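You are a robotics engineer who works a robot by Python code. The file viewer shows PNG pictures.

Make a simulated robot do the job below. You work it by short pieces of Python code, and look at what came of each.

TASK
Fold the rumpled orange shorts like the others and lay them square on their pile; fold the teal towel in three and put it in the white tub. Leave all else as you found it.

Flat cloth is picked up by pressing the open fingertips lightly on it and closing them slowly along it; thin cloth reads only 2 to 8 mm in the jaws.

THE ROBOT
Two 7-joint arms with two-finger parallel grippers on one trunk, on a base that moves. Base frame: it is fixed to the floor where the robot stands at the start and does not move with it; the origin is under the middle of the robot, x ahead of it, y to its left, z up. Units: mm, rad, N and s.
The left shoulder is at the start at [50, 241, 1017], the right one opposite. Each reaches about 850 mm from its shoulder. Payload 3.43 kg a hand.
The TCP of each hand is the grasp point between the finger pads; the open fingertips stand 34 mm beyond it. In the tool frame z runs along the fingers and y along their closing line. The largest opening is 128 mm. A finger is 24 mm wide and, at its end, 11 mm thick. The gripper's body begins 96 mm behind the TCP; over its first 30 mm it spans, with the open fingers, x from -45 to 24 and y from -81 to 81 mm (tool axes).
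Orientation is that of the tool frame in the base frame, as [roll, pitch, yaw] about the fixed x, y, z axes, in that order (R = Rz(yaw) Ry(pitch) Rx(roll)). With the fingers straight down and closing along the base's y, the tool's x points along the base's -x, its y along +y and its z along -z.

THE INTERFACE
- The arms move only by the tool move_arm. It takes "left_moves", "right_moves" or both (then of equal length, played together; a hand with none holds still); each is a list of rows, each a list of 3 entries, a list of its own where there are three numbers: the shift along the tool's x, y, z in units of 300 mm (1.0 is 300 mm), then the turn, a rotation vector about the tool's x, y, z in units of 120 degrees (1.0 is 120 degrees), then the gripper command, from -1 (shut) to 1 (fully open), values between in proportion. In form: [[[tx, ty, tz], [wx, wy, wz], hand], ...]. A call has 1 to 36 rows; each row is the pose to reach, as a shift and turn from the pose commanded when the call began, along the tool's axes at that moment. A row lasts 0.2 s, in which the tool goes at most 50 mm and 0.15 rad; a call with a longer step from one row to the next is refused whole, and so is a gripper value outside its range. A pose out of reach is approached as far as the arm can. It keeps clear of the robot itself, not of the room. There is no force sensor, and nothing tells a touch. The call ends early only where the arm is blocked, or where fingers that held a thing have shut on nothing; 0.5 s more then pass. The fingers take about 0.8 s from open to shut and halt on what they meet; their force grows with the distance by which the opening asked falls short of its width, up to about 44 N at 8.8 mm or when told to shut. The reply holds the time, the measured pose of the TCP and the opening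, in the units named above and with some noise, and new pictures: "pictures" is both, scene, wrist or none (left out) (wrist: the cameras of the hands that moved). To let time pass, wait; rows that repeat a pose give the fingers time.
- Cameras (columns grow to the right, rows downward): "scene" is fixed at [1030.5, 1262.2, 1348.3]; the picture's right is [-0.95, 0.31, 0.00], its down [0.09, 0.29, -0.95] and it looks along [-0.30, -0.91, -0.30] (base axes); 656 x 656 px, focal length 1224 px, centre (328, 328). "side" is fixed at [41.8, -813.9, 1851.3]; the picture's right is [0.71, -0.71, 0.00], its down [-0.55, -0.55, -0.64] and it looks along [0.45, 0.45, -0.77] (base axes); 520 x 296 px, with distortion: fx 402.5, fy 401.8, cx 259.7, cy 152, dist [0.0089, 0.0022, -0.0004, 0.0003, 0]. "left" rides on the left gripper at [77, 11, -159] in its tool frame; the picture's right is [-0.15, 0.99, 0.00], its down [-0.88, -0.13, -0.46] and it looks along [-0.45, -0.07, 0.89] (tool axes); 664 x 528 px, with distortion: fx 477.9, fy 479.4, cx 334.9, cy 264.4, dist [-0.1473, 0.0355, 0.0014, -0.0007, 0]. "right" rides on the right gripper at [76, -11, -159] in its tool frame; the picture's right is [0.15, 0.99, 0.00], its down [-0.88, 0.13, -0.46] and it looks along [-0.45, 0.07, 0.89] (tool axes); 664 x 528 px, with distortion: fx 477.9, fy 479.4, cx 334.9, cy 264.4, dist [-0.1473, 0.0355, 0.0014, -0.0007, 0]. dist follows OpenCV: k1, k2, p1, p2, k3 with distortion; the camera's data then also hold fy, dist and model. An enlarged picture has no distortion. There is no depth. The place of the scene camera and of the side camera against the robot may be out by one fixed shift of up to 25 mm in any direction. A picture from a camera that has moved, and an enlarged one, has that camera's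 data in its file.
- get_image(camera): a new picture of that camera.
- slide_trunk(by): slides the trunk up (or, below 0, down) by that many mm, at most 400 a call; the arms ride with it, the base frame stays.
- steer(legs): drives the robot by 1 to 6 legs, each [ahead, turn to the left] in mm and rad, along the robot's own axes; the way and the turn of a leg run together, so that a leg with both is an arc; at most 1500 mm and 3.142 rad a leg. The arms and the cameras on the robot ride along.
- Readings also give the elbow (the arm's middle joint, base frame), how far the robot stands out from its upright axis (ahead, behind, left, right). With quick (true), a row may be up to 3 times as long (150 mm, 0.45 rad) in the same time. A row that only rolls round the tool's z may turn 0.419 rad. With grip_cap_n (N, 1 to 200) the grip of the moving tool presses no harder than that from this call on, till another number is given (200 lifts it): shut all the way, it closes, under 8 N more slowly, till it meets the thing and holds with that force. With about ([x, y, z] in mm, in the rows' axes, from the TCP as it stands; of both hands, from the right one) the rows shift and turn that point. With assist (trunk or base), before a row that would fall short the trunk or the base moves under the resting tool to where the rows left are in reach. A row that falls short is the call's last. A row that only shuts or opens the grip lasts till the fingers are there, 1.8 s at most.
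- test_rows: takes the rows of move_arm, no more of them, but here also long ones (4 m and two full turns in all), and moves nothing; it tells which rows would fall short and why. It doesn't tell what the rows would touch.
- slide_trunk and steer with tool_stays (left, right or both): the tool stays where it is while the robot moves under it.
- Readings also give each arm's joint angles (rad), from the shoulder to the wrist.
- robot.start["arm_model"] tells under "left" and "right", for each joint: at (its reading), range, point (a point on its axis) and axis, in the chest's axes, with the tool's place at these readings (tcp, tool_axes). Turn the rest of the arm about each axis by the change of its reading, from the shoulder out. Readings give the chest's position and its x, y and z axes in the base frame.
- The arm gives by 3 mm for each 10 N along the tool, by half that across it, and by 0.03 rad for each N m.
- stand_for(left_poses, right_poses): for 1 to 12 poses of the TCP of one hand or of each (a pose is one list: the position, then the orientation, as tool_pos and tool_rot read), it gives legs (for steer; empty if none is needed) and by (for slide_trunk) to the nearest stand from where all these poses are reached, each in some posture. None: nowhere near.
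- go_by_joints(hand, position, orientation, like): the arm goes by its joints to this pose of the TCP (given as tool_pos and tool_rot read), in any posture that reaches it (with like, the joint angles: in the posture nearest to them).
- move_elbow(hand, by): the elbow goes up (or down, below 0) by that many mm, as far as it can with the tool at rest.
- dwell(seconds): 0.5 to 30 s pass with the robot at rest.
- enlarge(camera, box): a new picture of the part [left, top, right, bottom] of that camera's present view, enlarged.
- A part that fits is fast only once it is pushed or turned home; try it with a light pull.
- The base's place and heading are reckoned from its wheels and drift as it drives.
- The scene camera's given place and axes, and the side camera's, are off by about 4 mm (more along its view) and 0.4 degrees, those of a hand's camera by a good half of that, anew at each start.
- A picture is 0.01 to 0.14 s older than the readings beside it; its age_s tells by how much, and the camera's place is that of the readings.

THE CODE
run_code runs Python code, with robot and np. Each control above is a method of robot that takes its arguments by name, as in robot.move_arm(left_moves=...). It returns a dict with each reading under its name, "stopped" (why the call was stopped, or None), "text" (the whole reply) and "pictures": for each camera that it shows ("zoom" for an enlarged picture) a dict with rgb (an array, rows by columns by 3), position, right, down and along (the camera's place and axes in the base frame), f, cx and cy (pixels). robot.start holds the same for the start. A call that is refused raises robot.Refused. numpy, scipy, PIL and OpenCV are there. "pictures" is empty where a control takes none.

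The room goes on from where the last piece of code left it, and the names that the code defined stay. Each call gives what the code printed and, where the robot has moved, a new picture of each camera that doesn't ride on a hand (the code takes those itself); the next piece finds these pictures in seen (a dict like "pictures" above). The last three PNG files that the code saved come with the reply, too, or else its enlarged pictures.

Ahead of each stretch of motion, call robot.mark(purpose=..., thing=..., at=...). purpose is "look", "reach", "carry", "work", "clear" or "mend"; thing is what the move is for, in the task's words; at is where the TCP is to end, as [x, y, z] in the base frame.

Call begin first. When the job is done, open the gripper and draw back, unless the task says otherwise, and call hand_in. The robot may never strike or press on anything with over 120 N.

Request:
begin()

```text
The code runs in /workdir/runs/start0.
time_s: 0.0
left_tool_pos: [414.0, 151.6, 1007.3]
left_tool_rot: [3.142, 0.0, -3.14]
left_finger_gap: 128.1
left_joint angles: [2.314, 0.595, -1.822, 1.676, -0.949, 1.696, -2.1]
left_elbow: [250.0, 398.9, 1194.0]
right_tool_pos: [377.6, -226.6, 929.6]
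right_tool_rot: [-3.142, 0.0, 3.142]
right_finger_gap: 128.1
right_joint angles: [2.128, 0.937, -1.728, 2.012, -1.148, 1.698, -2.065]
right_elbow: [221.0, -479.0, 1119.0]
trunk travel left (down, up): [-188.0, 213.0]
robot x, y, heading: [2.0, -1.0, -0.002]
stands out: [460.0, 280.0, 470.0, 540.0]
chest position: [-0.0, 0.0, 1016.7]
chest axes: [[1.0, 0.0, 0.0], [0.0, 1.0, 0.0], [0.0, 0.0, 1.0]]
at 0 s; pictures: scene, side
```

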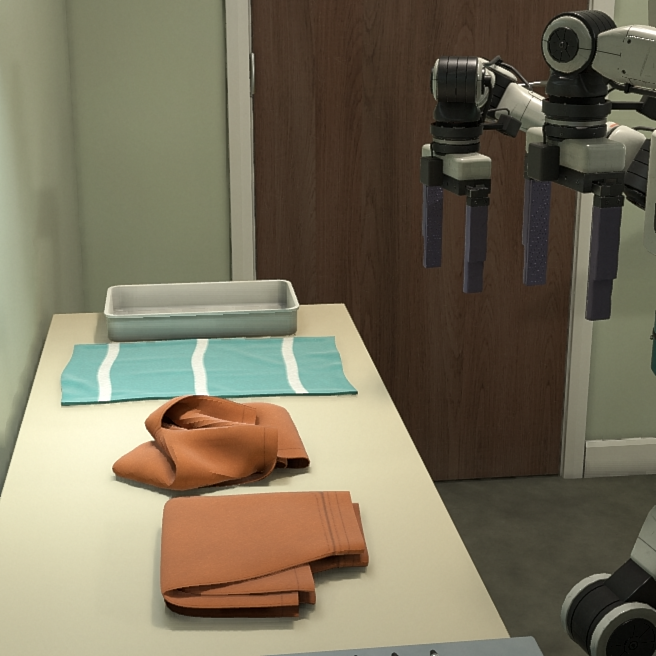

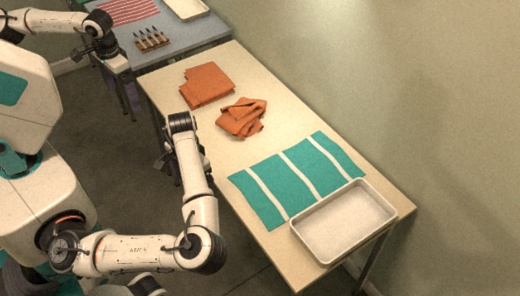

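```python
import json
from PIL import Image
print({k:v for k,v in robot.start.items() if k not in ('pictures','arm_model','text')})
print(robot.start['arm_model'])
for k,p in robot.start['pictures'].items():
    print(k,{a:b for a,b in p.items() if a!='rgb'})
r=robot.enlarge(camera='scene',box=[90,370,400,640])
print({a:b for a,b in r['pictures']['zoom'].items() if a!='rgb'}, r['pictures']['zoom']['rgb'].shape)
r=robot.enlarge(camera='side',box=[165,50,285,150])
r=robot.enlarge(camera='side',box=[215,115,425,275])
```

```text
{'stopped': None, 'time_s': 0.0, 'left_tool_pos': [414.0, 151.6, 1007.3], 'left_tool_rot': [3.142, 0.0, -3.14], 'left_finger_gap': 128.1, 'left_joint angles': [2.314, 0.595, -1.822, 1.676, -0.949, 1.696, -2.1], 'left_elbow': [250.0, 398.9, 1194.0], 'right_tool_pos': [377.6, -226.6, 929.6], 'right_tool_rot': [-3.142, 0.0, 3.142], 'right_finger_gap': 128.1, 'right_joint angles': [2.128, 0.937, -1.728, 2.012, -1.148, 1.698, -2.065], 'right_elbow': [221.0, -479.0, 1119.0], 'trunk travel left (down, up)': [-188.0, 213.0], 'robot x, y, heading': [2.0, -1.0, -0.002], 'stands out': [460.0, 280.0, 470.0, 540.0], 'chest position': [-0.0, 0.0, 1016.7], 'chest axes': [[1.0, 0.0, 0.0], [0.0, 1.0, 0.0], [0.0, 0.0, 1.0]]}
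{'left': {'at': [2.315, 0.59551, -1.82247, 1.67569, -0.95016, 1.69559, -2.09946], 'range': [[-1.15192, 2.96706], [-0.40143, 2.56563], [-2.56563, 2.56563], [0.03491, 2.51327], [-2.86234, 2.86234], [-2.00713, 2.00713], [-3.00197, 3.00197]], 'point': [[50.0, 176.7, 0.0], [50.0, 241.1, 0.0], [106.6, 293.3, 52.2], [250.1, 399.0, 177.6], [311.6, 326.3, 201.1], [413.9, 151.7, 226.6], [413.9, 151.6, 171.6]], 'axis': [[0.0, -1.0, 0.0], [-0.6774, 0.0, 0.7356], [-0.609, -0.5609, -0.5608], [0.5533, 0.2062, -0.807], [-0.5015, 0.8561, -0.1251], [0.8629, 0.5054, 0.0002], [-0.0004, 0.0004, 1.0]], 'slides': [False, False, False, False, False, False, False], 'tcp': [414.0, 151.6, -9.4], 'tool_axes': [[-1.0, -0.0013, -0.0004], [-0.0013, 1.0, -0.0004], [0.0004, -0.0004, -1.0]]}, 'right': {'at': [2.12721, 0.93654, -1.72718, 2.01271, -1.1486, 1.69786, -2.0642], 'range': [[-1.15192, 2.96706], [-0.40143, 2.56563], [-2.56563, 2.56563], [0.03491, 2.51327], [-2.86234, 2.86234], [-2.00713, 2.00713], [-3.00197, 3.00197]], 'point': [[50.0, -176.8, 0.0], [50.0, -241.2, 0.0], [96.8, -316.1, 29.1], [221.1, -479.2, 102.8], [281.8, -404.8, 123.1], [377.7, -226.6, 148.9], [377.7, -226.6, 93.9]], 'axis': [[0.0, -1.0, 0.0], [0.5281, 0.0, -0.8492], [0.5032, -0.8055, 0.313], [-0.4152, 0.0922, 0.905], [0.4699, 0.8736, 0.1266], [-0.8807, 0.4737, 0.0004], [-0.0004, 0.0, -1.0]], 'slides': [False, False, False, False, False, False, False], 'tcp': [377.6, -226.6, -87.1], 'tool_axes': [[-1.0, 0.0002, 0.0004], [0.0002, 1.0, 0.0], [-0.0004, 0.0, -1.0]]}}
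scene {'position': array([1030.5, 1262.2, 1348.3]), 'right': array([-0.9501,  0.3119,  0.    ]), 'down': array([ 0.0939,  0.286 , -0.9536]), 'along': array([-0.2974, -0.9061, -0.301 ]), 'f': 1224.1, 'cx': 328.0, 'cy': 328.0, 'age_s': 0.034}
right {'position': array([ 300.9, -238.1, 1088.6]), 'right': array([-0.1444,  0.9895,  0.0012]), 'down': array([0.8814, 0.1281, 0.4546]), 'along': array([ 0.4497,  0.0667, -0.8907]), 'f': 477.9, 'cx': 334.9, 'cy': 264.4, 'fy': 479.4, 'dist': array([-0.1473,  0.0355,  0.0014, -0.0007,  0.    ]), 'model': 'radial', 'age_s': 0.044}
left {'position': array([ 336.6,  163.5, 1167.1]), 'right': array([1.468e-01, 9.892e-01, 4.000e-04]), 'down': array([ 0.8807, -0.1309,  0.4551]), 'along': array([ 0.4503, -0.0665, -0.8904]), 'f': 477.9, 'cx': 334.9, 'cy': 264.4, 'fy': 479.4, 'dist': array([-0.1473,  0.0355,  0.0014, -0.0007,  0.    ]), 'model': 'radial', 'age_s': 0.042}
side {'position': array([  41.8, -813.9, 1851.3]), 'right': array([ 0.7075, -0.7067,  0.    ]), 'down': array([-0.5456, -0.5462, -0.6356]), 'along': array([ 0.4492,  0.4497, -0.772 ]), 'f': 402.5, 'cx': 259.7, 'cy': 152.0, 'fy': 401.8, 'dist': array([ 0.0089,  0.0022, -0.0004,  0.0003,  0.    ]), 'model': 'radial', 'age_s': 0.042}
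{'position': array([1030.5, 1262.2, 1348.3]), 'right': array([-0.9501,  0.3119,  0.    ]), 'down': array([ 0.0939,  0.286 , -0.9536]), 'along': array([-0.2974, -0.9061, -0.301 ]), 'f': 2590.4, 'cx': 503.6, 'cy': -38.1, 'age_s': 0.034} (656, 656, 3)
at 0 s; pictures: 002_zoom.png, 003_zoom.png, 004_zoom.png
```

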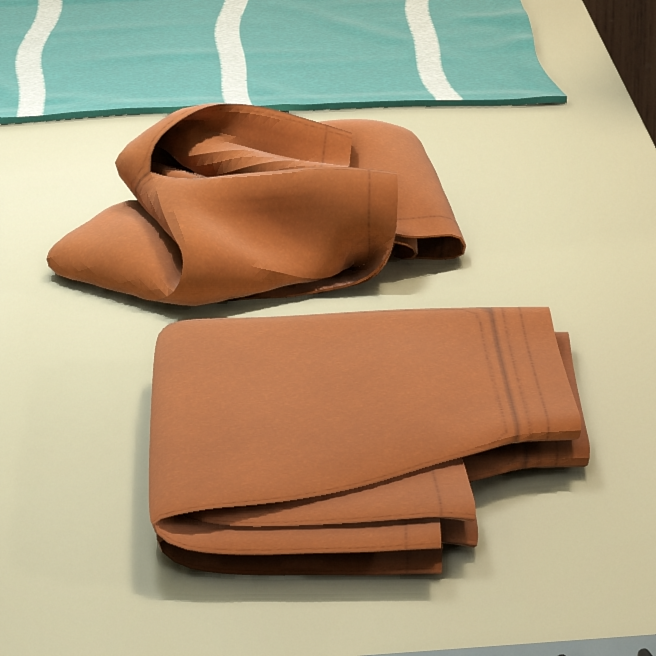

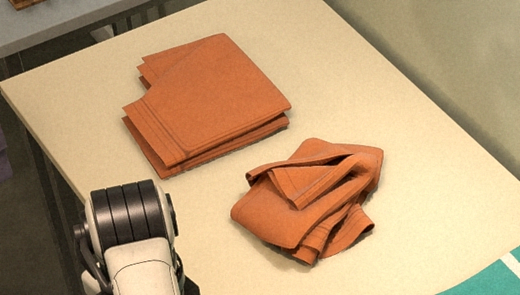

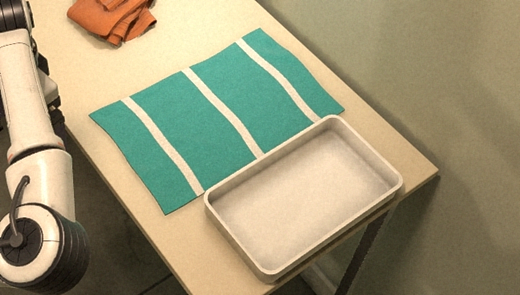

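```python
import os
def save(p,name):
    Image.fromarray(np.asarray(p['rgb']).astype(np.uint8)).save(name)
P0={}
for c in ['left','right','scene','side']:
    P0[c]=robot.get_image(camera=c)['pictures'][c]
save(P0['left'],'l.png');save(P0['right'],'r.png')
print(os.listdir('.'))
```

```text
['now.json', '.link', 'r.png', '.new', '.mark', '.shown', 'l.png', 'printed.txt', 'pics']
at 0 s; pictures: l.png, r.png
```

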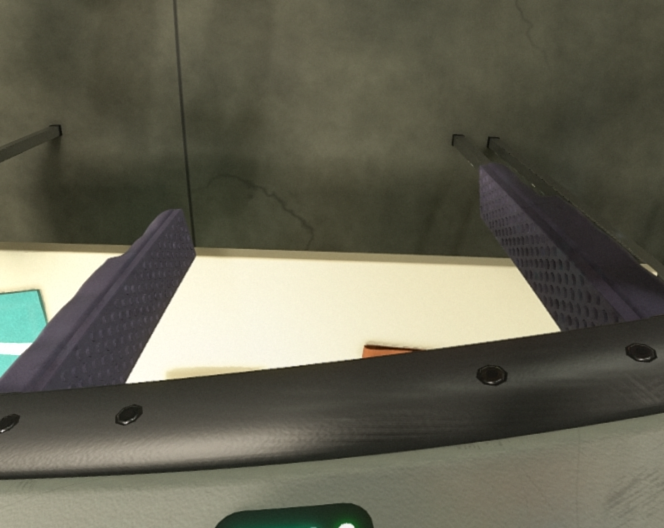

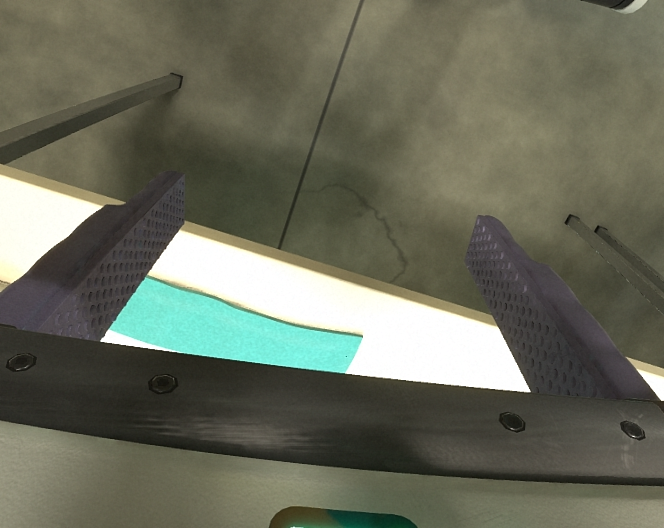

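```python
import cv2
from scipy.spatial.transform import Rotation as Rot
def Kof(p):
    return np.array([[p['f'],0,p['cx']],[0,p.get('fy',p['f']),p['cy']],[0,0,1.]])
def Rof(p): return np.array([p['right'],p['down'],p['along']],float)
def ray(p,uv):
    d=p.get('dist',None)
    if d is None: d=np.zeros(5)
    n=cv2.undistortPointsIter(np.array([[uv]],float),Kof(p),np.array(d,float),None,None,(3,50,1e-9))[0,0]
    v=Rof(p).T@np.array([n[0],n[1],1.]); return np.array(p['position'],float),v/np.linalg.norm(v)
def onz(p,uv,z):
    o,v=ray(p,uv); return o+v*(z-o[2])/v[2]
def proj(p,X):
    X=np.atleast_2d(np.array(X,float))
    c=(X-np.array(p['position']))@Rof(p).T
    d=p.get('dist',None)
    if d is None: d=np.zeros(5)
    uv,_=cv2.projectPoints(c,np.zeros(3),np.zeros(3),Kof(p),np.array(d,float))
    return uv[:,0]
def tri(*obs):
    A=np.zeros((3,3));b=np.zeros(3);rs=[]
    for p,uv in obs:
        o,v=ray(p,uv);M=np.eye(3)-np.outer(v,v);A+=M;b+=M@o;rs.append((o,M))
    X=np.linalg.solve(A,b)
    return X.round(1),[round(float(np.linalg.norm(M@(X-o))),1) for o,M in rs]
S,D=P0['scene'],P0['side']
for a,b in [((357,392),(227,178)),((335,336),(268,231)),((61,404),(319,130)),((75,345),(366,175)),((52,314),(417,207))]:
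    print(tri((S,a),(D,b)))
print(tri((S,(357,392)),(P0['right'],(363,336)),(P0['left'],(39,289))))
print(tri((P0['right'],(363,336)),(P0['left'],(39,289))))
print(tri((D,(227,178)),(P0['right'],(363,336)),(P0['left'],(39,289))))
```

```text
(array([ 514.1, -188. ,  772.7]), [0.5, 0.5])
(array([ 468.1, -420.6,  775.8]), [1.2, 1.2])
(array([ 895.5, -264.6,  773. ]), [0.5, 0.5])
(array([ 848. , -504.7,  773.8]), [0.2, 0.2])
(array([ 862., -689.,  770.]), [0.9, 0.9])
(array([ 520.3, -176.7,  771.8]), [5.8, 6.0, 8.4])
(array([ 529.1, -179.7,  757.1]), [2.4, 2.4])
(array([ 525.9, -179.1,  758.1]), [4.5, 4.6, 1.4])
at 0 s; pictures: none, as the robot has not moved
```

```python
def mark_img(p,pts,name=None,scale=1,col=(255,0,0)):
    im=np.ascontiguousarray(np.asarray(p['rgb']).astype(np.uint8)).copy()
    if scale!=1: im=cv2.resize(im,None,fx=scale,fy=scale,interpolation=cv2.INTER_CUBIC)
    for u in proj(p,pts):
        cv2.circle(im,(int(round((u[0]+.5)*scale-.5)),int(round((u[1]+.5)*scale-.5))),2,col,-1)
    if name: Image.fromarray(im).save(name)
    return im
z1=robot.enlarge(camera='scene',box=[505,220,625,340])['pictures']['zoom']
z2=robot.enlarge(camera='scene',box=[400,200,510,310])['pictures']['zoom']
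def tips(t):
    return [[t[0]+dx,t[1]+s*dy,t[2]-34] for s in(1,-1) for dy in (64,75) for dx in(12,-12)]
mark_img(z1,tips([414,151.6,1007.3]),'a.png');mark_img(z2,tips([377.6,-226.6,929.6]),'b.png')
print(proj(z1,tips([414,151.6,1007.3])).round(),proj(z2,tips([377.6,-226.6,929.6])).round())
```

```text
[[369. 599.]
 [484. 586.]
 [399. 616.]
 [514. 603.]
 [ 58. 417.]
 [165. 407.]
 [ 34. 403.]
 [140. 393.]] [[313. 601.]
 [412. 592.]
 [333. 614.]
 [433. 605.]
 [ 95. 458.]
 [189. 449.]
 [ 78. 446.]
 [171. 438.]]
at 0 s; pictures: a.png, b.png
```

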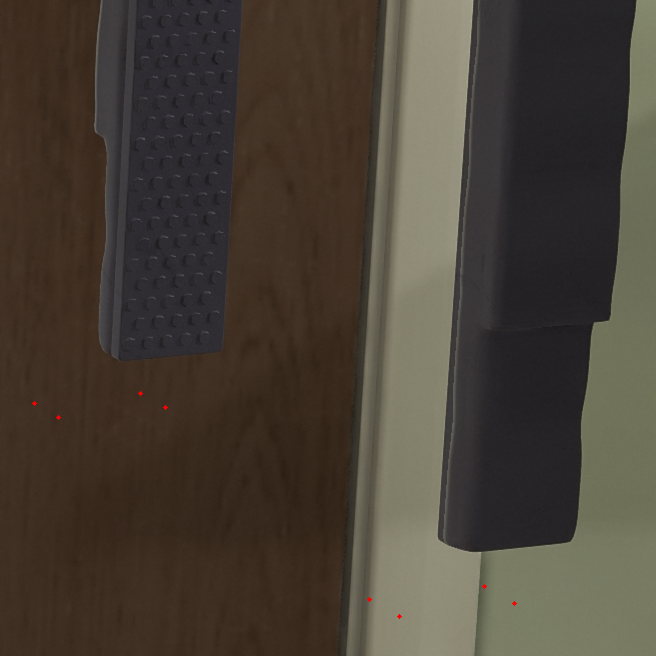

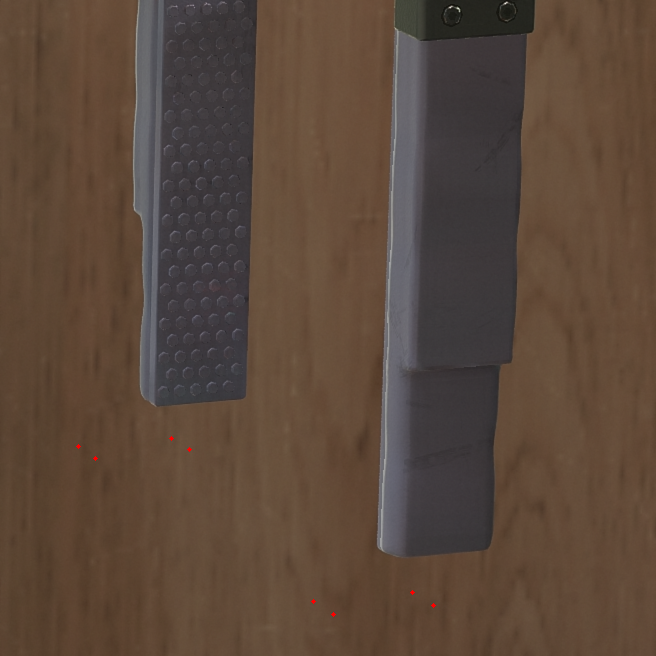

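```python
from scipy.optimize import least_squares
def corr(p,sh,rv):
    q=dict(p);R=Rot.from_rotvec(rv).as_matrix()
    q['position']=np.array(p['position'])+sh
    for k in('right','down','along'): q[k]=R@np.array(p[k])
    return q
tl=tips([414,151.6,1007.3]);tr=tips([377.6,-226.6,929.6])
known=[(z1,tl[4],(119,360)),(z1,tl[5],(222,351)),(z1,tl[0],(438,540)),(z2,tr[4],(157,405)),(z2,tr[5],(245,398)),(z2,tr[0],(377,546))]
pairs=[((357,392),(227,178)),((335,336),(268,231)),((61,404),(319,130)),((75,345),(366,175)),((52,314),(417,207))]
def res(x):
    sh=x[:3];r=[]
    cs=lambda p:corr(p,sh+x[3:6],x[6:9]); cd=lambda p:corr(p,sh+x[9:12],x[12:15])
    for p,X,uv in known: r+=list((proj(cs(p),X)[0]-uv)/6)
    Xs=x[15:30].reshape(5,3)
    for X,(a,b) in zip(Xs,pairs):
        r+=list((proj(cs(S),X)[0]-a)/1.)+list((proj(cd(D),X)[0]-b)/.7)
    r+=list((proj(P0['right'],Xs[0])[0]-(363,336))/3)+list((proj(P0['left'],Xs[0])[0]-(39,289))/3)
    r+=list((Xs[:4,2]-Xs[:4,2].mean())/1.5)+[(Xs[4,2]+4-Xs[:4,2].mean())/2]
    r+=list(sh/15)+list(x[3:6]/3)+list(x[9:12]/3)+list(x[6:9]/.005)+list(x[12:15]/.005)
    return np.array(r)
x0=np.r_[np.zeros(15),np.array([tri((S,a),(D,b))[0] for a,b in pairs]).ravel()]
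s=least_squares(res,x0,x_scale='jac');x=s.x;CAL=x.copy()
print(x[:15].round(4),x[15:].reshape(5,3).round(1),s.cost)
def CS(p): return corr(p,CAL[:3]+CAL[3:6],CAL[6:9])
def CD(p): return corr(p,CAL[:3]+CAL[9:12],CAL[12:15])
def ortho(p,z,xr,yr,sc=1.5,grid=50,name=None):
    # image: up = +x, left = +y
    xs=np.arange(xr[1],xr[0],-1/sc);ys=np.arange(yr[1],yr[0],-1/sc)
    Y,X=np.meshgrid(ys,xs)
    pts=np.c_[X.ravel(),Y.ravel(),np.full(X.size,z)]
    c=(pts-np.array(p['position']))@Rof(p).T
    a=c[:,0]/c[:,2];b=c[:,1]/c[:,2];d=p.get('dist',None)
    if d is not None:
        r2=a*a+b*b;k=1+d[0]*r2+d[1]*r2**2
        a,b=a*k+2*d[2]*a*b+d[3]*(r2+2*a*a),b*k+d[2]*(r2+2*b*b)+2*d[3]*a*b
    u=(p['f']*a+p['cx']);v=(p.get('fy',p['f'])*b+p['cy']);u[c[:,2]<=0]=-99
    im=cv2.remap(np.asarray(p['rgb']).astype(np.uint8),u.reshape(X.shape).astype(np.float32),v.reshape(X.shape).astype(np.float32),cv2.INTER_CUBIC)
    if grid:
        ov=im.copy()
        for gx in range(int(np.ceil(xr[0]/grid))*grid,int(xr[1]),grid):
            r=int((xr[1]-gx)*sc);cv2.line(ov,(0,r),(im.shape[1],r),(0,0,255),1);cv2.putText(im,str(gx),(2,r-2),0,.4,(0,0,255),1);cv2.putText(ov,str(gx),(2,r-2),0,.4,(0,0,255),1)
        for gy in range(int(np.ceil(yr[0]/grid))*grid,int(yr[1]),grid):
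            cc=int((yr[1]-gy)*sc);cv2.line(ov,(cc,0),(cc,im.shape[0]),(0,0,255),1);cv2.putText(im,str(gy),(cc+2,12),0,.4,(0,0,255),1);cv2.putText(ov,str(gy),(cc+2,12),0,.4,(0,0,255),1)
        im=cv2.addWeighted(im,.7,ov,.3,0)
    if name: Image.fromarray(im).save(name)
    return im
zd=robot.enlarge(camera='side',box=[125,30,425,296])['pictures']['zoom']
ortho(CD(zd),760,(400,1100),(-750,550),sc=1,grid=100,name='a.png')
ortho(CS(S),760,(400,1100),(-750,550),sc=1,grid=100,name='b.png');
```

```text
[ 1.10853e+01  2.59650e+00 -5.60280e+00  3.96800e-01  3.50000e-03
 -4.91600e-01  3.40000e-03  1.00000e-04  2.60000e-03  4.66000e-02
  1.00300e-01  2.67500e-01  5.00000e-04 -1.00000e-03  7.00000e-04] [[ 529.2 -180.7  762.3]
 [ 483.7 -415.1  763.6]
 [ 911.5 -257.9  762.8]
 [ 864.5 -498.8  762.5]
 [ 879.1 -684.1  758.2]] 4.80035116106511
at 0 s; pictures: a.png, b.png
```

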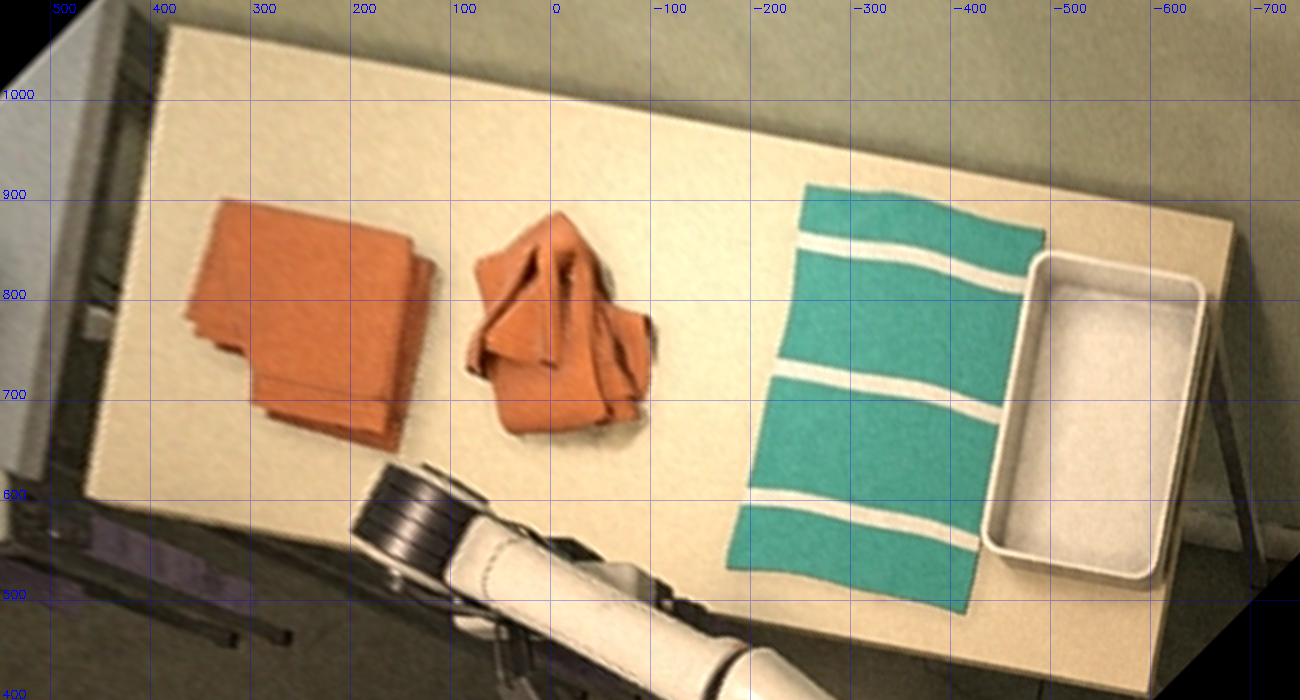

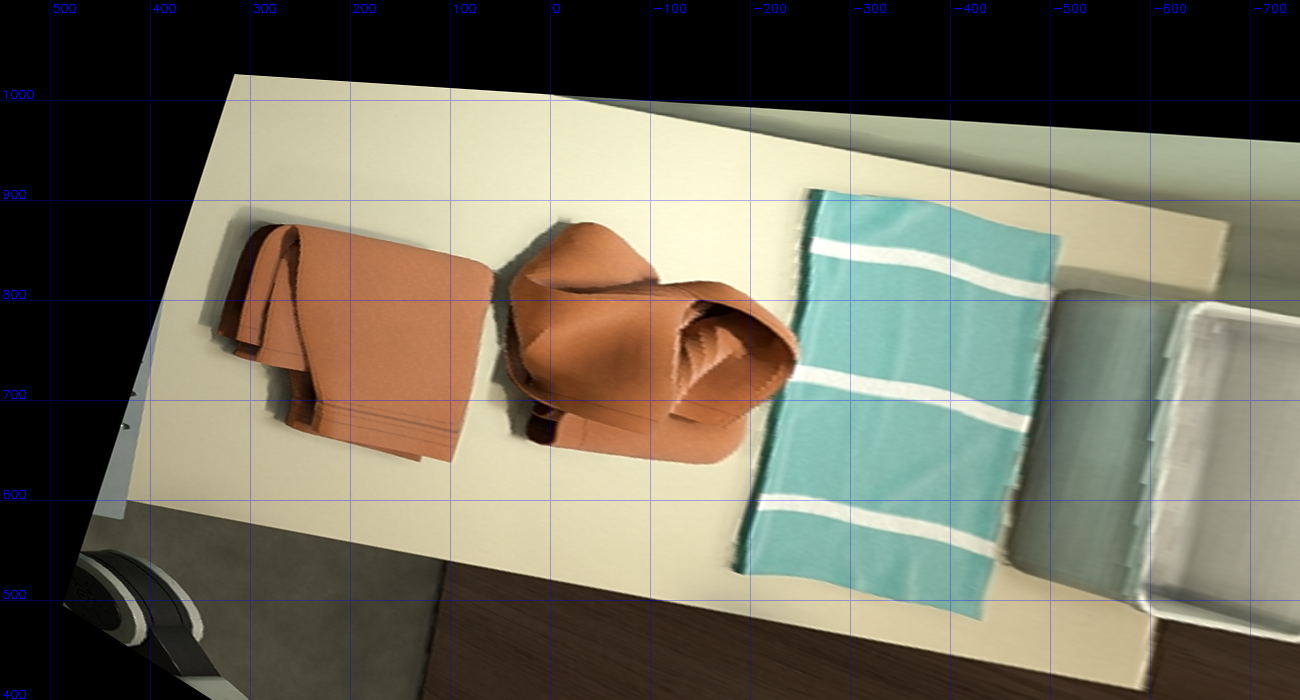

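```python
Z={}
Z['s_r']=robot.enlarge(camera='scene',box=[105,345,320,560])['pictures']['zoom']
Z['d_r']=robot.enlarge(camera='side',box=[200,90,285,145])['pictures']['zoom']
Z['d_p']=robot.enlarge(camera='side',box=[163,57,250,113])['pictures']['zoom']
Z['s_p']=robot.enlarge(camera='scene',box=[150,440,380,656])['pictures']['zoom']
def up(p,s): return cv2.resize(np.asarray(p['rgb']).astype(np.uint8),None,fx=s,fy=s,interpolation=cv2.INTER_CUBIC)
Image.fromarray(np.hstack([Z['s_r']['rgb'],Z['s_p']['rgb']])).save('a.png')
Image.fromarray(up(Z['d_r'],2)).save('b.png');Image.fromarray(up(Z['d_p'],2)).save('c.png')
```

```text
at 0 s; pictures: a.png, b.png, c.png
```

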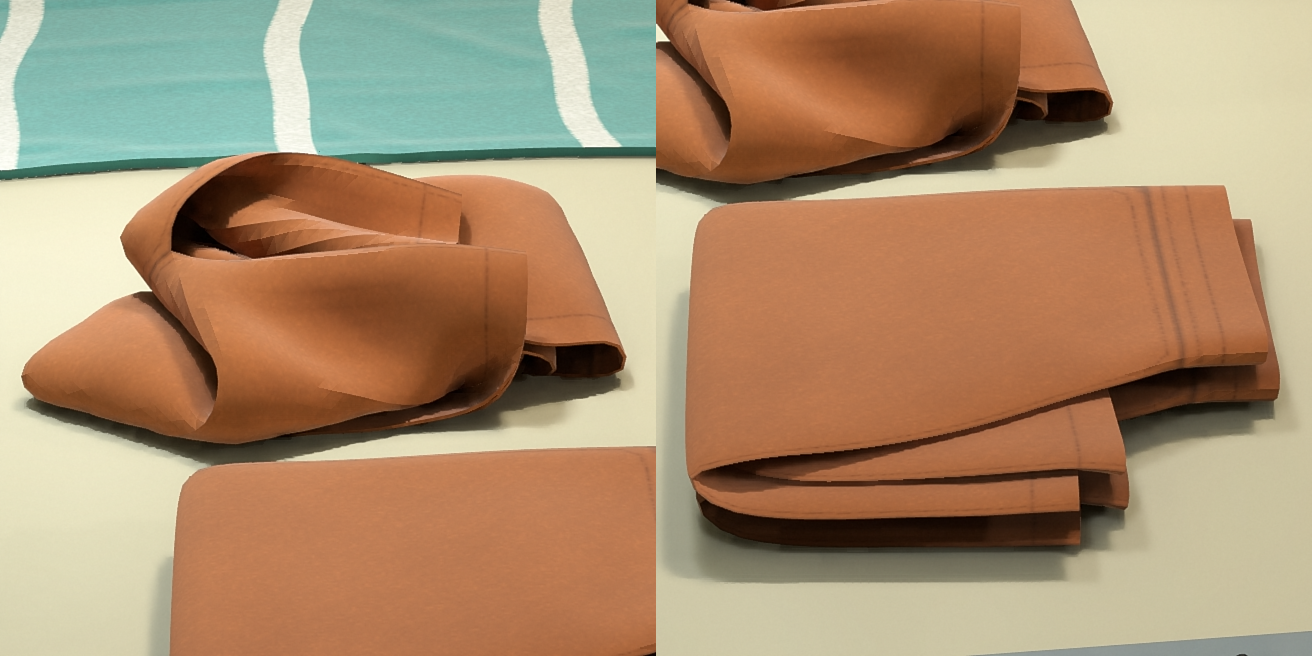

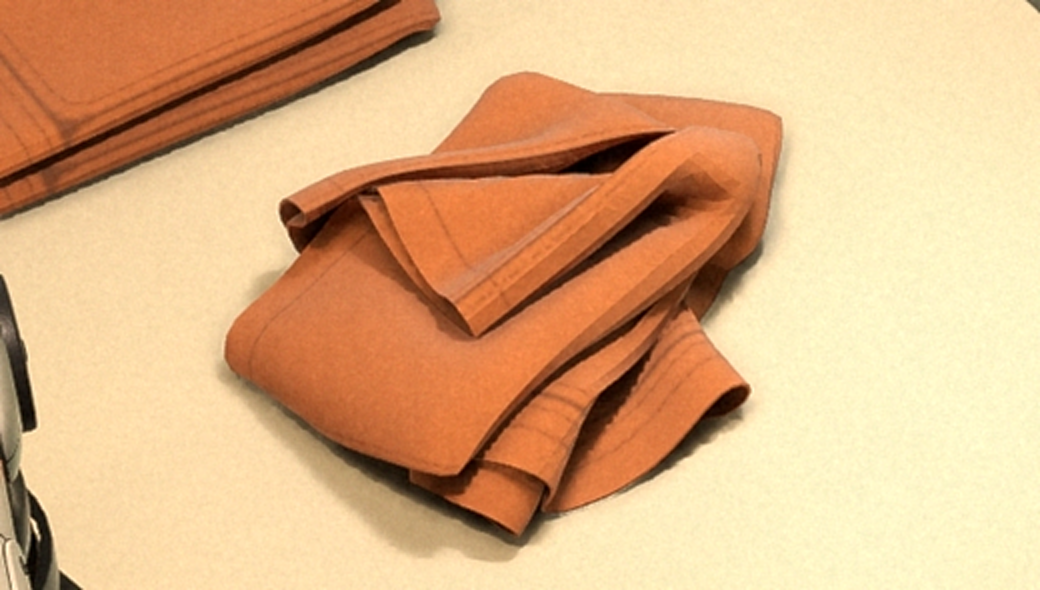

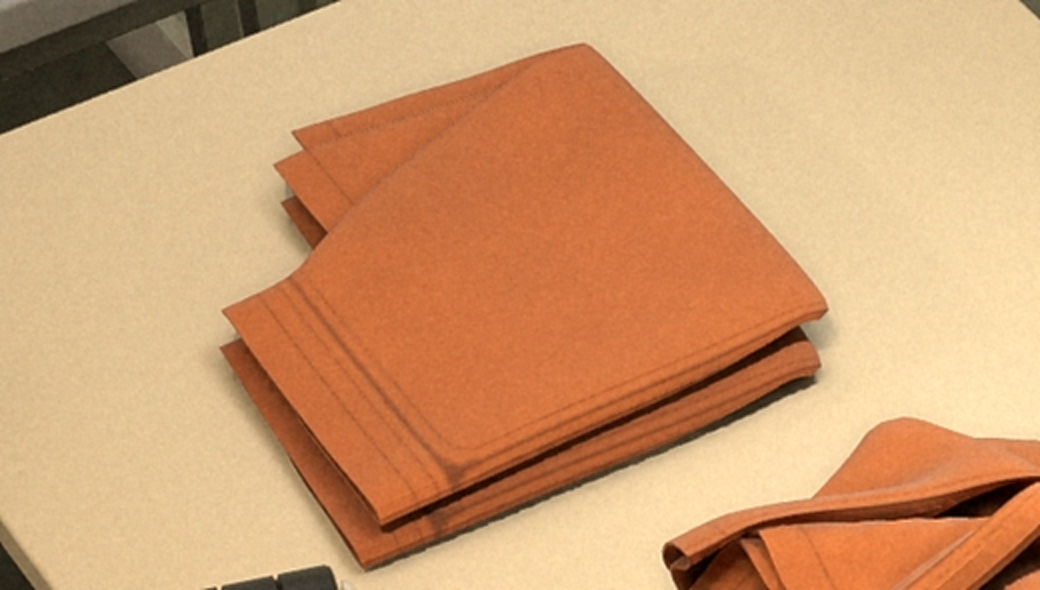

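```python
sp,dp=CS(Z['s_p']),CD(Z['d_p'])
TH=np.arctan2(-(1073-600)*0+ (379-463),1075-600)
for n,a,b in [('top waist right',(1226,186),(380,526)),('top waist left',(1267,353),(222,311)),('low waist right',(1251,220),(362,566)),('low waist left',(1279,390),(220,347)),('fold right',(712,208),(826,310)),('fold left',(695,472),(585,44)),('hem outer',(1079,477),(293,131)),('hem inner',(1125,472),(274,165)),('low hem',(1128,505),(282,203))]:
    print(n,tri((sp,(a[0]-656,a[1])),(dp,(b[0]/2,b[1]/2))))
sr,dr=CS(Z['s_r']),CD(Z['d_r'])
for n,a,b in [('hem top',(461,196),(455,300)),('hem stand',(527,254),(283,203)),('far',(24,378),(780,118)),('near-left',(624,355),(227,350)),('nr',(545,195),(457,474))]:
    print(n,tri((sr,a),(dr,(b[0]/2,b[1]/2))))
a=robot.enlarge(camera='side',box=[0,0,260,296])['pictures']['zoom']
b=robot.enlarge(camera='scene',box=[356,356,656,656])['pictures']['zoom']
print(onz(CS(S),(600,650),0), onz(CS(S),(600,610),80))
```

```text
top waist right (array([652. , 143.9, 781.4]), [0.3, 0.3])
top waist left (array([682.2, 274.5, 783. ]), [0.5, 0.5])
low waist right (array([642.6, 145.5, 766.8]), [0.2, 0.2])
low waist left (array([677.8, 274. , 768.1]), [0.3, 0.3])
fold right (array([840. , 112.4, 786. ]), [0.4, 0.4])
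fold left (array([880.8, 297.3, 785.5]), [0.1, 0.1])
hem outer (array([766.2, 337. , 784.9]), [1.1, 1.1])
hem inner (array([750. , 330.7, 780.6]), [0.3, 0.3])
low hem (array([747.6, 326.1, 765.8]), [0.2, 0.2])
hem top (array([707.1, -37.8, 813.6]), [0.5, 0.5])
hem stand (array([698.4,  34.8, 816. ]), [2.3, 2.3])
far (array([880.3, -20.1, 769. ]), [0.9, 0.9])
near-left (array([662.9,  32.3, 770.4]), [0.3, 0.3])
nr (array([663.7, -81. , 793.3]), [3.0, 3.0])
[-124.60030682 -577.53099669    0.        ] [-127.66799226 -593.609205     80.        ]
at 0 s; pictures: 016_zoom.png, 017_zoom.png
```

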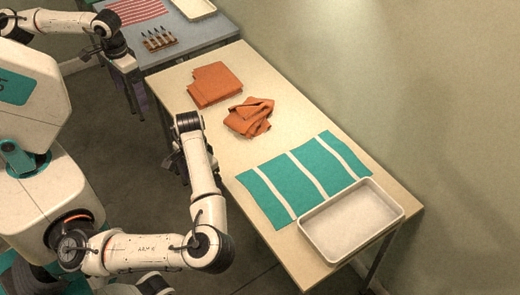

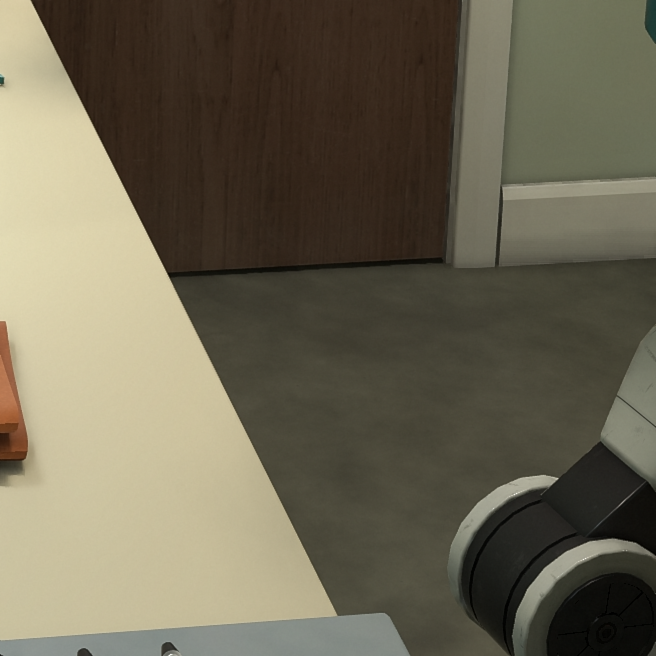

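```python
def ony(p,uv,y):
    o,v=ray(p,uv); return o+v*(y-o[1])/v[1]
cS=CS(S);cD=CD(D)
for uv,y in [((561,610),-50),((586,640),50),((630,645),60),((651,340),60),((632,557),50),((646,200),100)]: print(uv,ony(cS,uv,y).round())
ZT=759
cz=CD(zd)
# table corners
C=np.array([[600,463],[1073,379],[879,-683],[408,-597]],float)
print(np.arctan2(*(C[1]-C[0])[::-1]),np.arctan2(*(C[2]-C[3])[::-1]),np.arctan2(*(C[1]-C[2])[::-1])-np.pi/2,np.arctan2(*(C[0]-C[3])[::-1])-np.pi/2)
TH=-0.179
U=np.array([np.cos(TH),np.sin(TH),0]);V=np.array([-np.sin(TH),np.cos(TH),0]);W=np.array([0,0,1.])
def T(u,v,z): return U*u+V*v+W*z
def toT(X): X=np.array(X,float); return np.array([X@U,X@V,X[2]]).round(1)
for c in C: print(toT([*c,ZT]))
for n,X in [('wr',[652,143.9,781]),('wl',[682,274.5,783]),('fr',[840,112.4,786]),('fl',[880.8,297.3,785.5]),('ho',[766,337,785])]: print(n,toT(X))
for X in CAL[15:27].reshape(4,3): print(toT(X))
def orthoT(p,z,ur,vr,sc=1.5,grid=50,name=None):
    q=dict(p);M=np.array([U,V,W])
    for k in('position','right','down','along'): q[k]=M@np.array(p[k],float)
    return ortho(q,z,ur,vr,sc,grid,name)
orthoT(cz,760,(450,1030),(-580,620),sc=1.1,grid=100,name='a.png')
print(robot.stand_for(left_poses=[[[900,0,795],[np.pi,0,np.pi]],[[600,0,795],[np.pi,0,np.pi]]],right_poses=[[[900,-150,795],[np.pi,0,np.pi]],[[560,-150,795],[np.pi,0,np.pi]]]))
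```

```text
(561, 610) [276. -50. 460.]
(586, 640) [295.  50. 476.]
(630, 645) [235.  60. 463.]
(651, 340) [243.  60. 883.]
(632, 557) [237.  50. 587.]
(646, 200) [ 291.  100. 1064.]
-0.17575745120487332 -0.1806007441891719 -0.18068200001716406 -0.17918926873772412
[508.  562.4 759. ]
[988.4 564.  759. ]
[ 986.6 -515.6  759. ]
[ 507.8 -514.8  759. ]
wr [616.  257.7 781. ]
wl [622.2 391.5 783. ]
fr [806.6 260.2 786. ]
fl [813.8 449.4 785.5]
ho [693.8 468.  785. ]
[553.  -83.6 762.3]
[ 549.9 -322.3  763.6]
[942.8 -91.5 762.8]
[ 939.5 -336.9  762.5]
Traceback (most recent call last):
  File "code8", line 23, in <module>
    print(robot.stand_for(left_poses=[[[900,0,795],[np.pi,0,np.pi]],[[600,0,795],[np.pi,0,np.pi]]],right_poses=[[[900,-150,795],[np.pi,0,np.pi]],[[560,-150,795],[np.pi,0,np.pi]]]))
          ~~~~~~~~~~~~~~~^^^^^^^^^^^^^^^^^^^^^^^^^^^^^^^^^^^^^^^^^^^^^^^^^^^^^^^^^^^^^^^^^^^^^^^^^^^^^^^^^^^^^^^^^^^^^^^^^^^^^^^^^^^^^^^^^^^^^^^^^^^^^^^^^^^^^^^^^^^^^^^^^^^^^^^^^^
Refused: a pose must be a list of 6 entries
at 0 s; pictures: a.png
```

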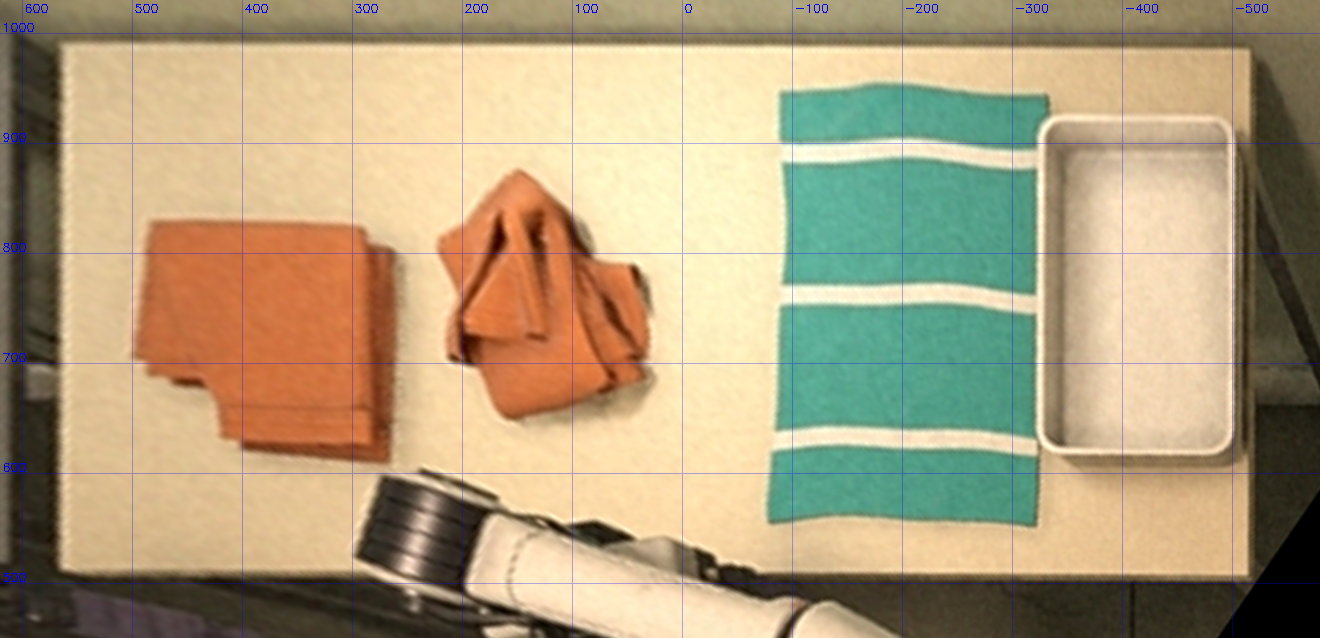

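```python
a=robot.enlarge(camera='side',box=[0,0,260,148])['pictures']['zoom']
b=robot.enlarge(camera='side',box=[0,148,260,296])['pictures']['zoom']
im=np.vstack([up(a,2),up(b,2)]);Image.fromarray(im).save('a.png')
c=robot.enlarge(camera='scene',box=[356,130,656,430])['pictures']['zoom'];save(c,'b.png')
def dn(X,yaw=np.pi+TH): return [*map(float,X),np.pi,0,float(yaw)]
print(robot.stand_for(left_poses=[dn(T(900,200,795)),dn(T(600,200,795))],right_poses=[dn(T(900,-50,795)),dn(T(600,-50,795))]))
```

```text
{'stopped': None, 'text': 'legs: [[0.0, 0.197], [382.4, 0.0], [0.0, -0.459]]\nby: 100.0', 'legs': [[0.0, 0.197], [382.4, 0.0], [0.0, -0.459]], 'by': 100.0, 'pictures': {}}
at 0 s; pictures: scene, side, a.png, b.png
```

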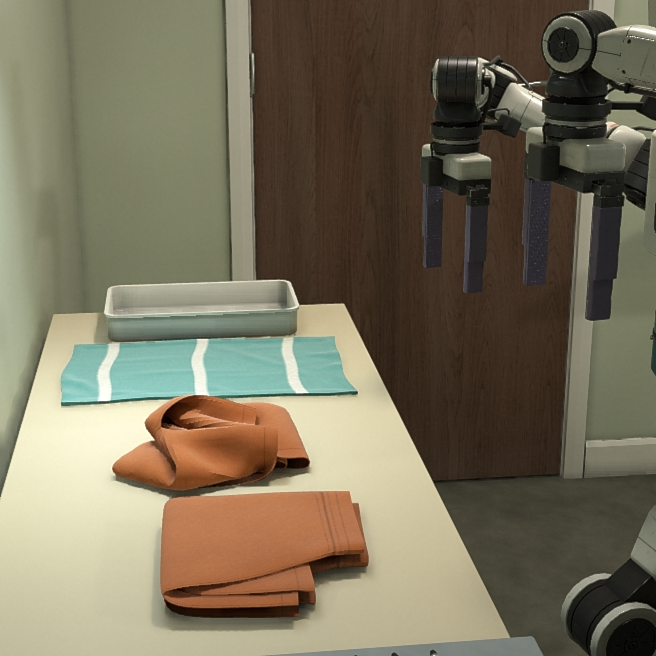

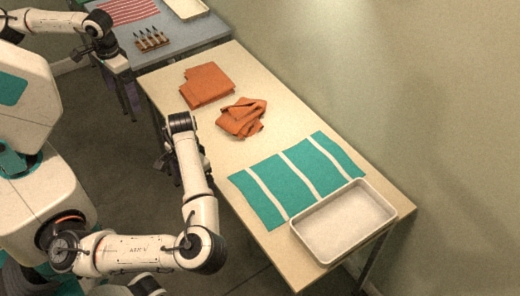

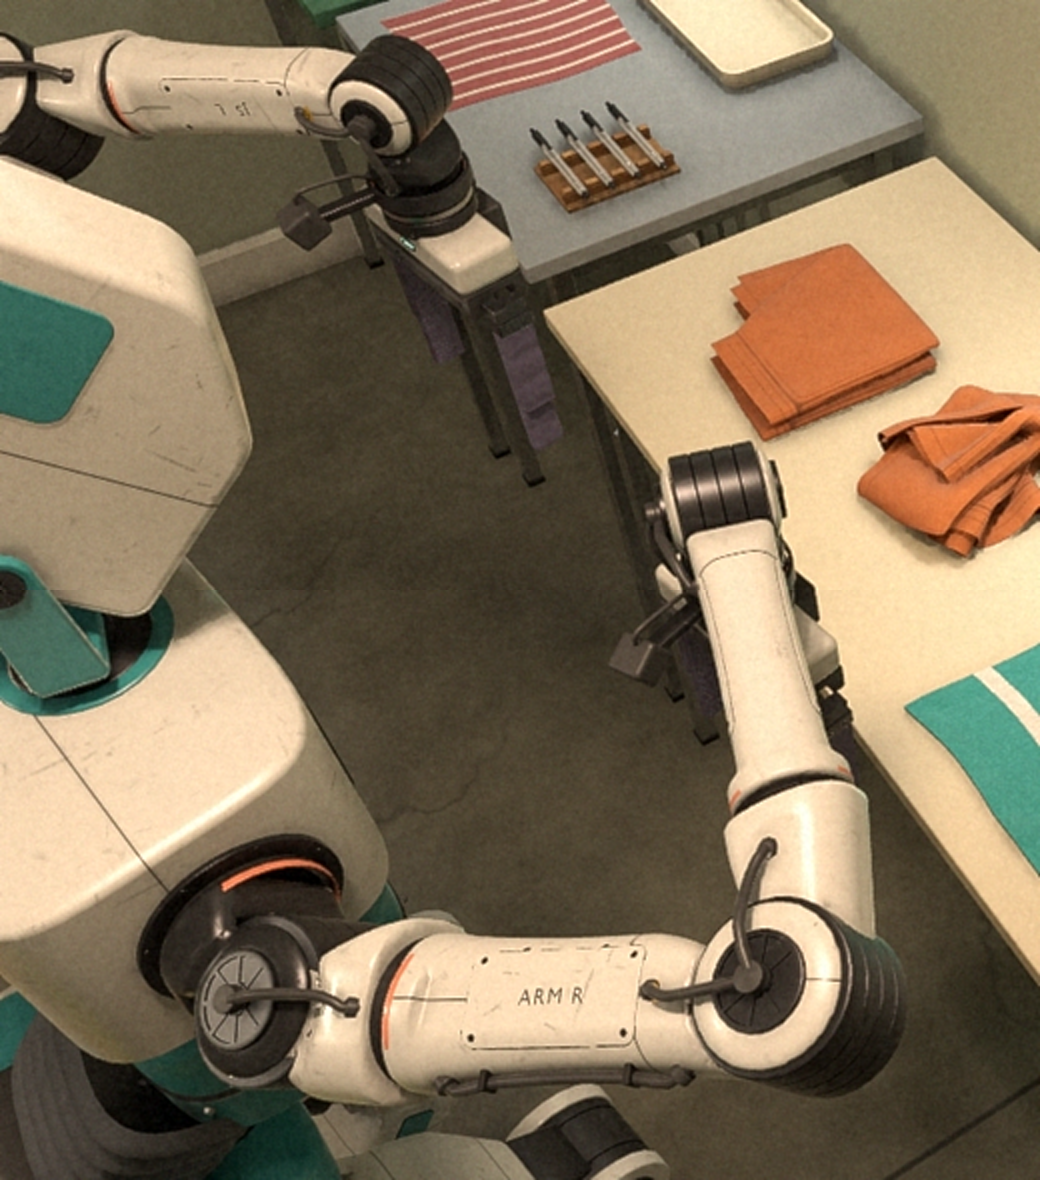

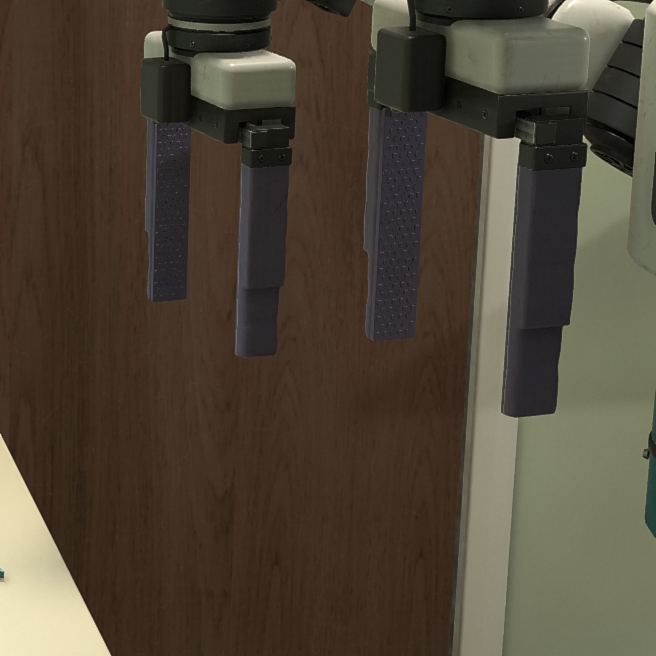

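```python
print(tri((cS,(590,590)),(cD,(143,276))))
print(tri((cS,(644,240)),(cD,(96,218))))
print(tri((cS,(652,365)),(cD,(101,225))))
for y in (-150,-100,0,100): print(y,ony(cS,(644,240),y).round(),ony(cS,(652,360),y).round(),ony(cS,(561,610),y).round())
for y in (-170,-150,-100): print(ony(cD,(96,218),y).round(),ony(cD,(101,225),y).round(),ony(cD,(76,183),y).round())
print(ony(cD,(63,110),-60),ony(cD,(63,110),0))
print(onz(P0['right'],(620,8),400),onz(P0['right'],(620,8),100))
print(tri((cS,(570,620)),(P0['right'],(625,10))))
```

```text
(array([ 177.2, -112.5,  441. ]), [14.8, 14.8])
(array([ 127.8, -148.8,  949.5]), [0.6, 0.6])
(array([143.2, -71.4, 797.6]), [6.3, 6.3])
-150 [ 128. -150.  949.] [  99. -150.  773.] [ 218. -150.  393.]
-100 [ 160. -100.  963.] [ 132. -100.  793.] [ 247. -100.  427.]
0 [225.   0. 991.] [199.   0. 833.] [305.   0. 494.]
100 [ 289.  100. 1019.] [265. 100. 873.] [363. 100. 561.]
[ 125. -170.  979.] [ 126. -170.  942.] [ 128. -170. 1125.]
[ 127. -150.  952.] [ 129. -150.  914.] [ 130. -150. 1103.]
[ 133. -100.  884.] [ 134. -100.  844.] [ 136. -100. 1047.]
[ 195.02604204  -60.         1224.04577488] [ 206.37536593    0.         1174.37194643]
[200.72028386 144.79156954 400.        ] [157.07533057 311.60462627 100.        ]
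(array([268.3,  58.3, 520.9]), [52.4, 52.4])
at 0 s; pictures: none, as the robot has not moved
```

```python
LAST=dict(robot.start);CMD={};GRIP={'left':1.,'right':1.}
def meas(h): return np.array(LAST[h+'_tool_pos'],float),Rot.from_euler('xyz',LAST[h+'_tool_rot'])
def upd(r,reset=False):
    for k,v in r.items():
        if k!='pictures': LAST[k]=v
    if reset:
        for h in('left','right'): CMD[h]=meas(h)
    return r
def status():
    for h in('left','right'):
        p,R=meas(h);M=np.array([U,V,W])@R.as_matrix()
        print(h,'T',toT(p),'z',M[:,2].round(2),'y',M[:,1].round(2),'gap',LAST[h+'_finger_gap'],'j',LAST[h+'_joint angles'],'cmd err',(p-CMD[h][0]).round(1))
    print('t',LAST['time_s'],'stopped',LAST['stopped'],'base',LAST['robot x, y, heading'],'chest',LAST['chest position'],'out',LAST['stands out'])
robot.mark(purpose='reach',thing='rumpled orange shorts',at=[float(a) for a in T(706,202,1007)])
upd(robot.steer(legs=[[195,0.05],[97,-0.227]]),True);status()
L1=robot.get_image(camera='left')['pictures']['left'];R1=robot.get_image(camera='right')['pictures']['right']
save(L1,'l.png');save(R1,'r.png')
```

```text
left T [ 697.2  201.3 1007.3] z [ 0. -0. -1.] y [-0.  1. -0.] gap 128.1 j [2.314, 0.595, -1.822, 1.676, -0.951, 1.696, -2.098] cmd err [0. 0. 0.]
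right T [ 661.6 -177.   929.7] z [-0.  0. -1.] y [-0.  1.  0.] gap 128.1 j [2.126, 0.937, -1.726, 2.012, -1.148, 1.698, -2.065] cmd err [0. 0. 0.]
t 2.7 stopped None base [284.5, -1.4, -0.18] chest [287.8, -2.1, 1016.7] out [460.0, 280.0, 470.0, 540.0]
at 3 s; pictures: scene, side, l.png, r.png
```

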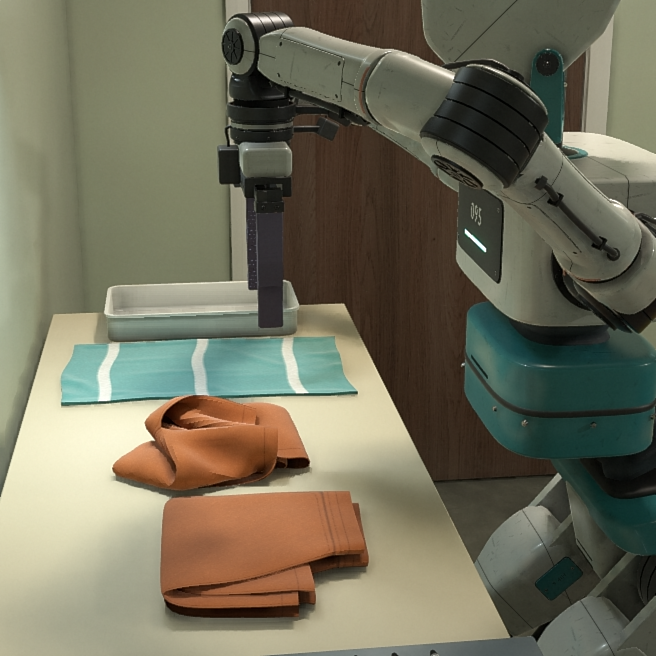

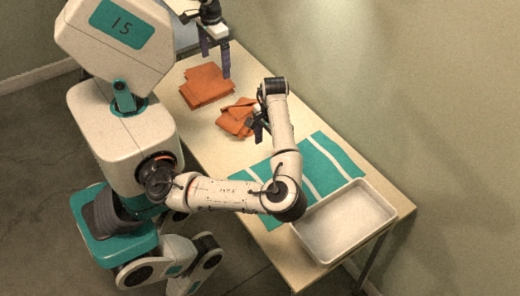

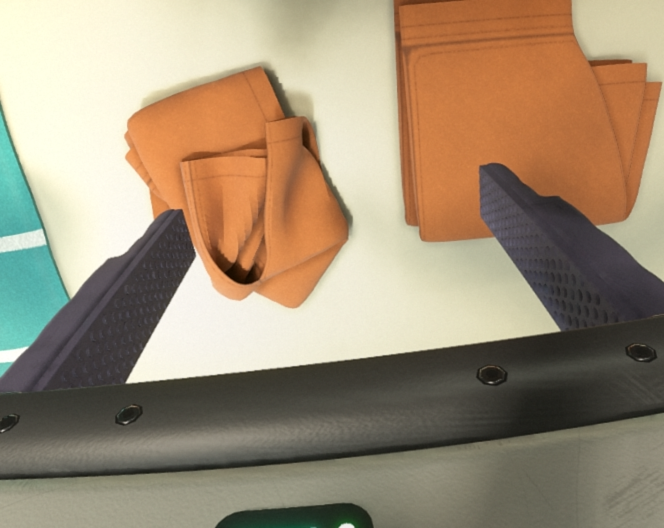

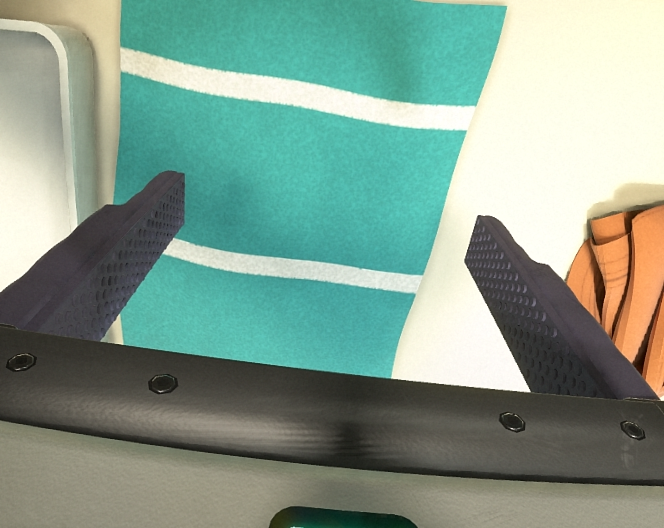

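```python
Z['l_r']=robot.enlarge(camera='left',box=[100,55,400,315])['pictures']['zoom']
Z['r_r']=robot.enlarge(camera='right',box=[484,190,664,410])['pictures']['zoom']
Z['l_p']=robot.enlarge(camera='left',box=[364,0,664,250])['pictures']['zoom']
Image.fromarray(up(Z['l_r'],1.7)[::-1,::-1]).save('a.png');Image.fromarray(up(Z['r_r'],1.7)[::-1,::-1]).save('b.png');Image.fromarray(up(Z['l_p'],1.7)[::-1,::-1]).save('c.png')
```

```text
at 3 s; pictures: a.png, b.png, c.png
```

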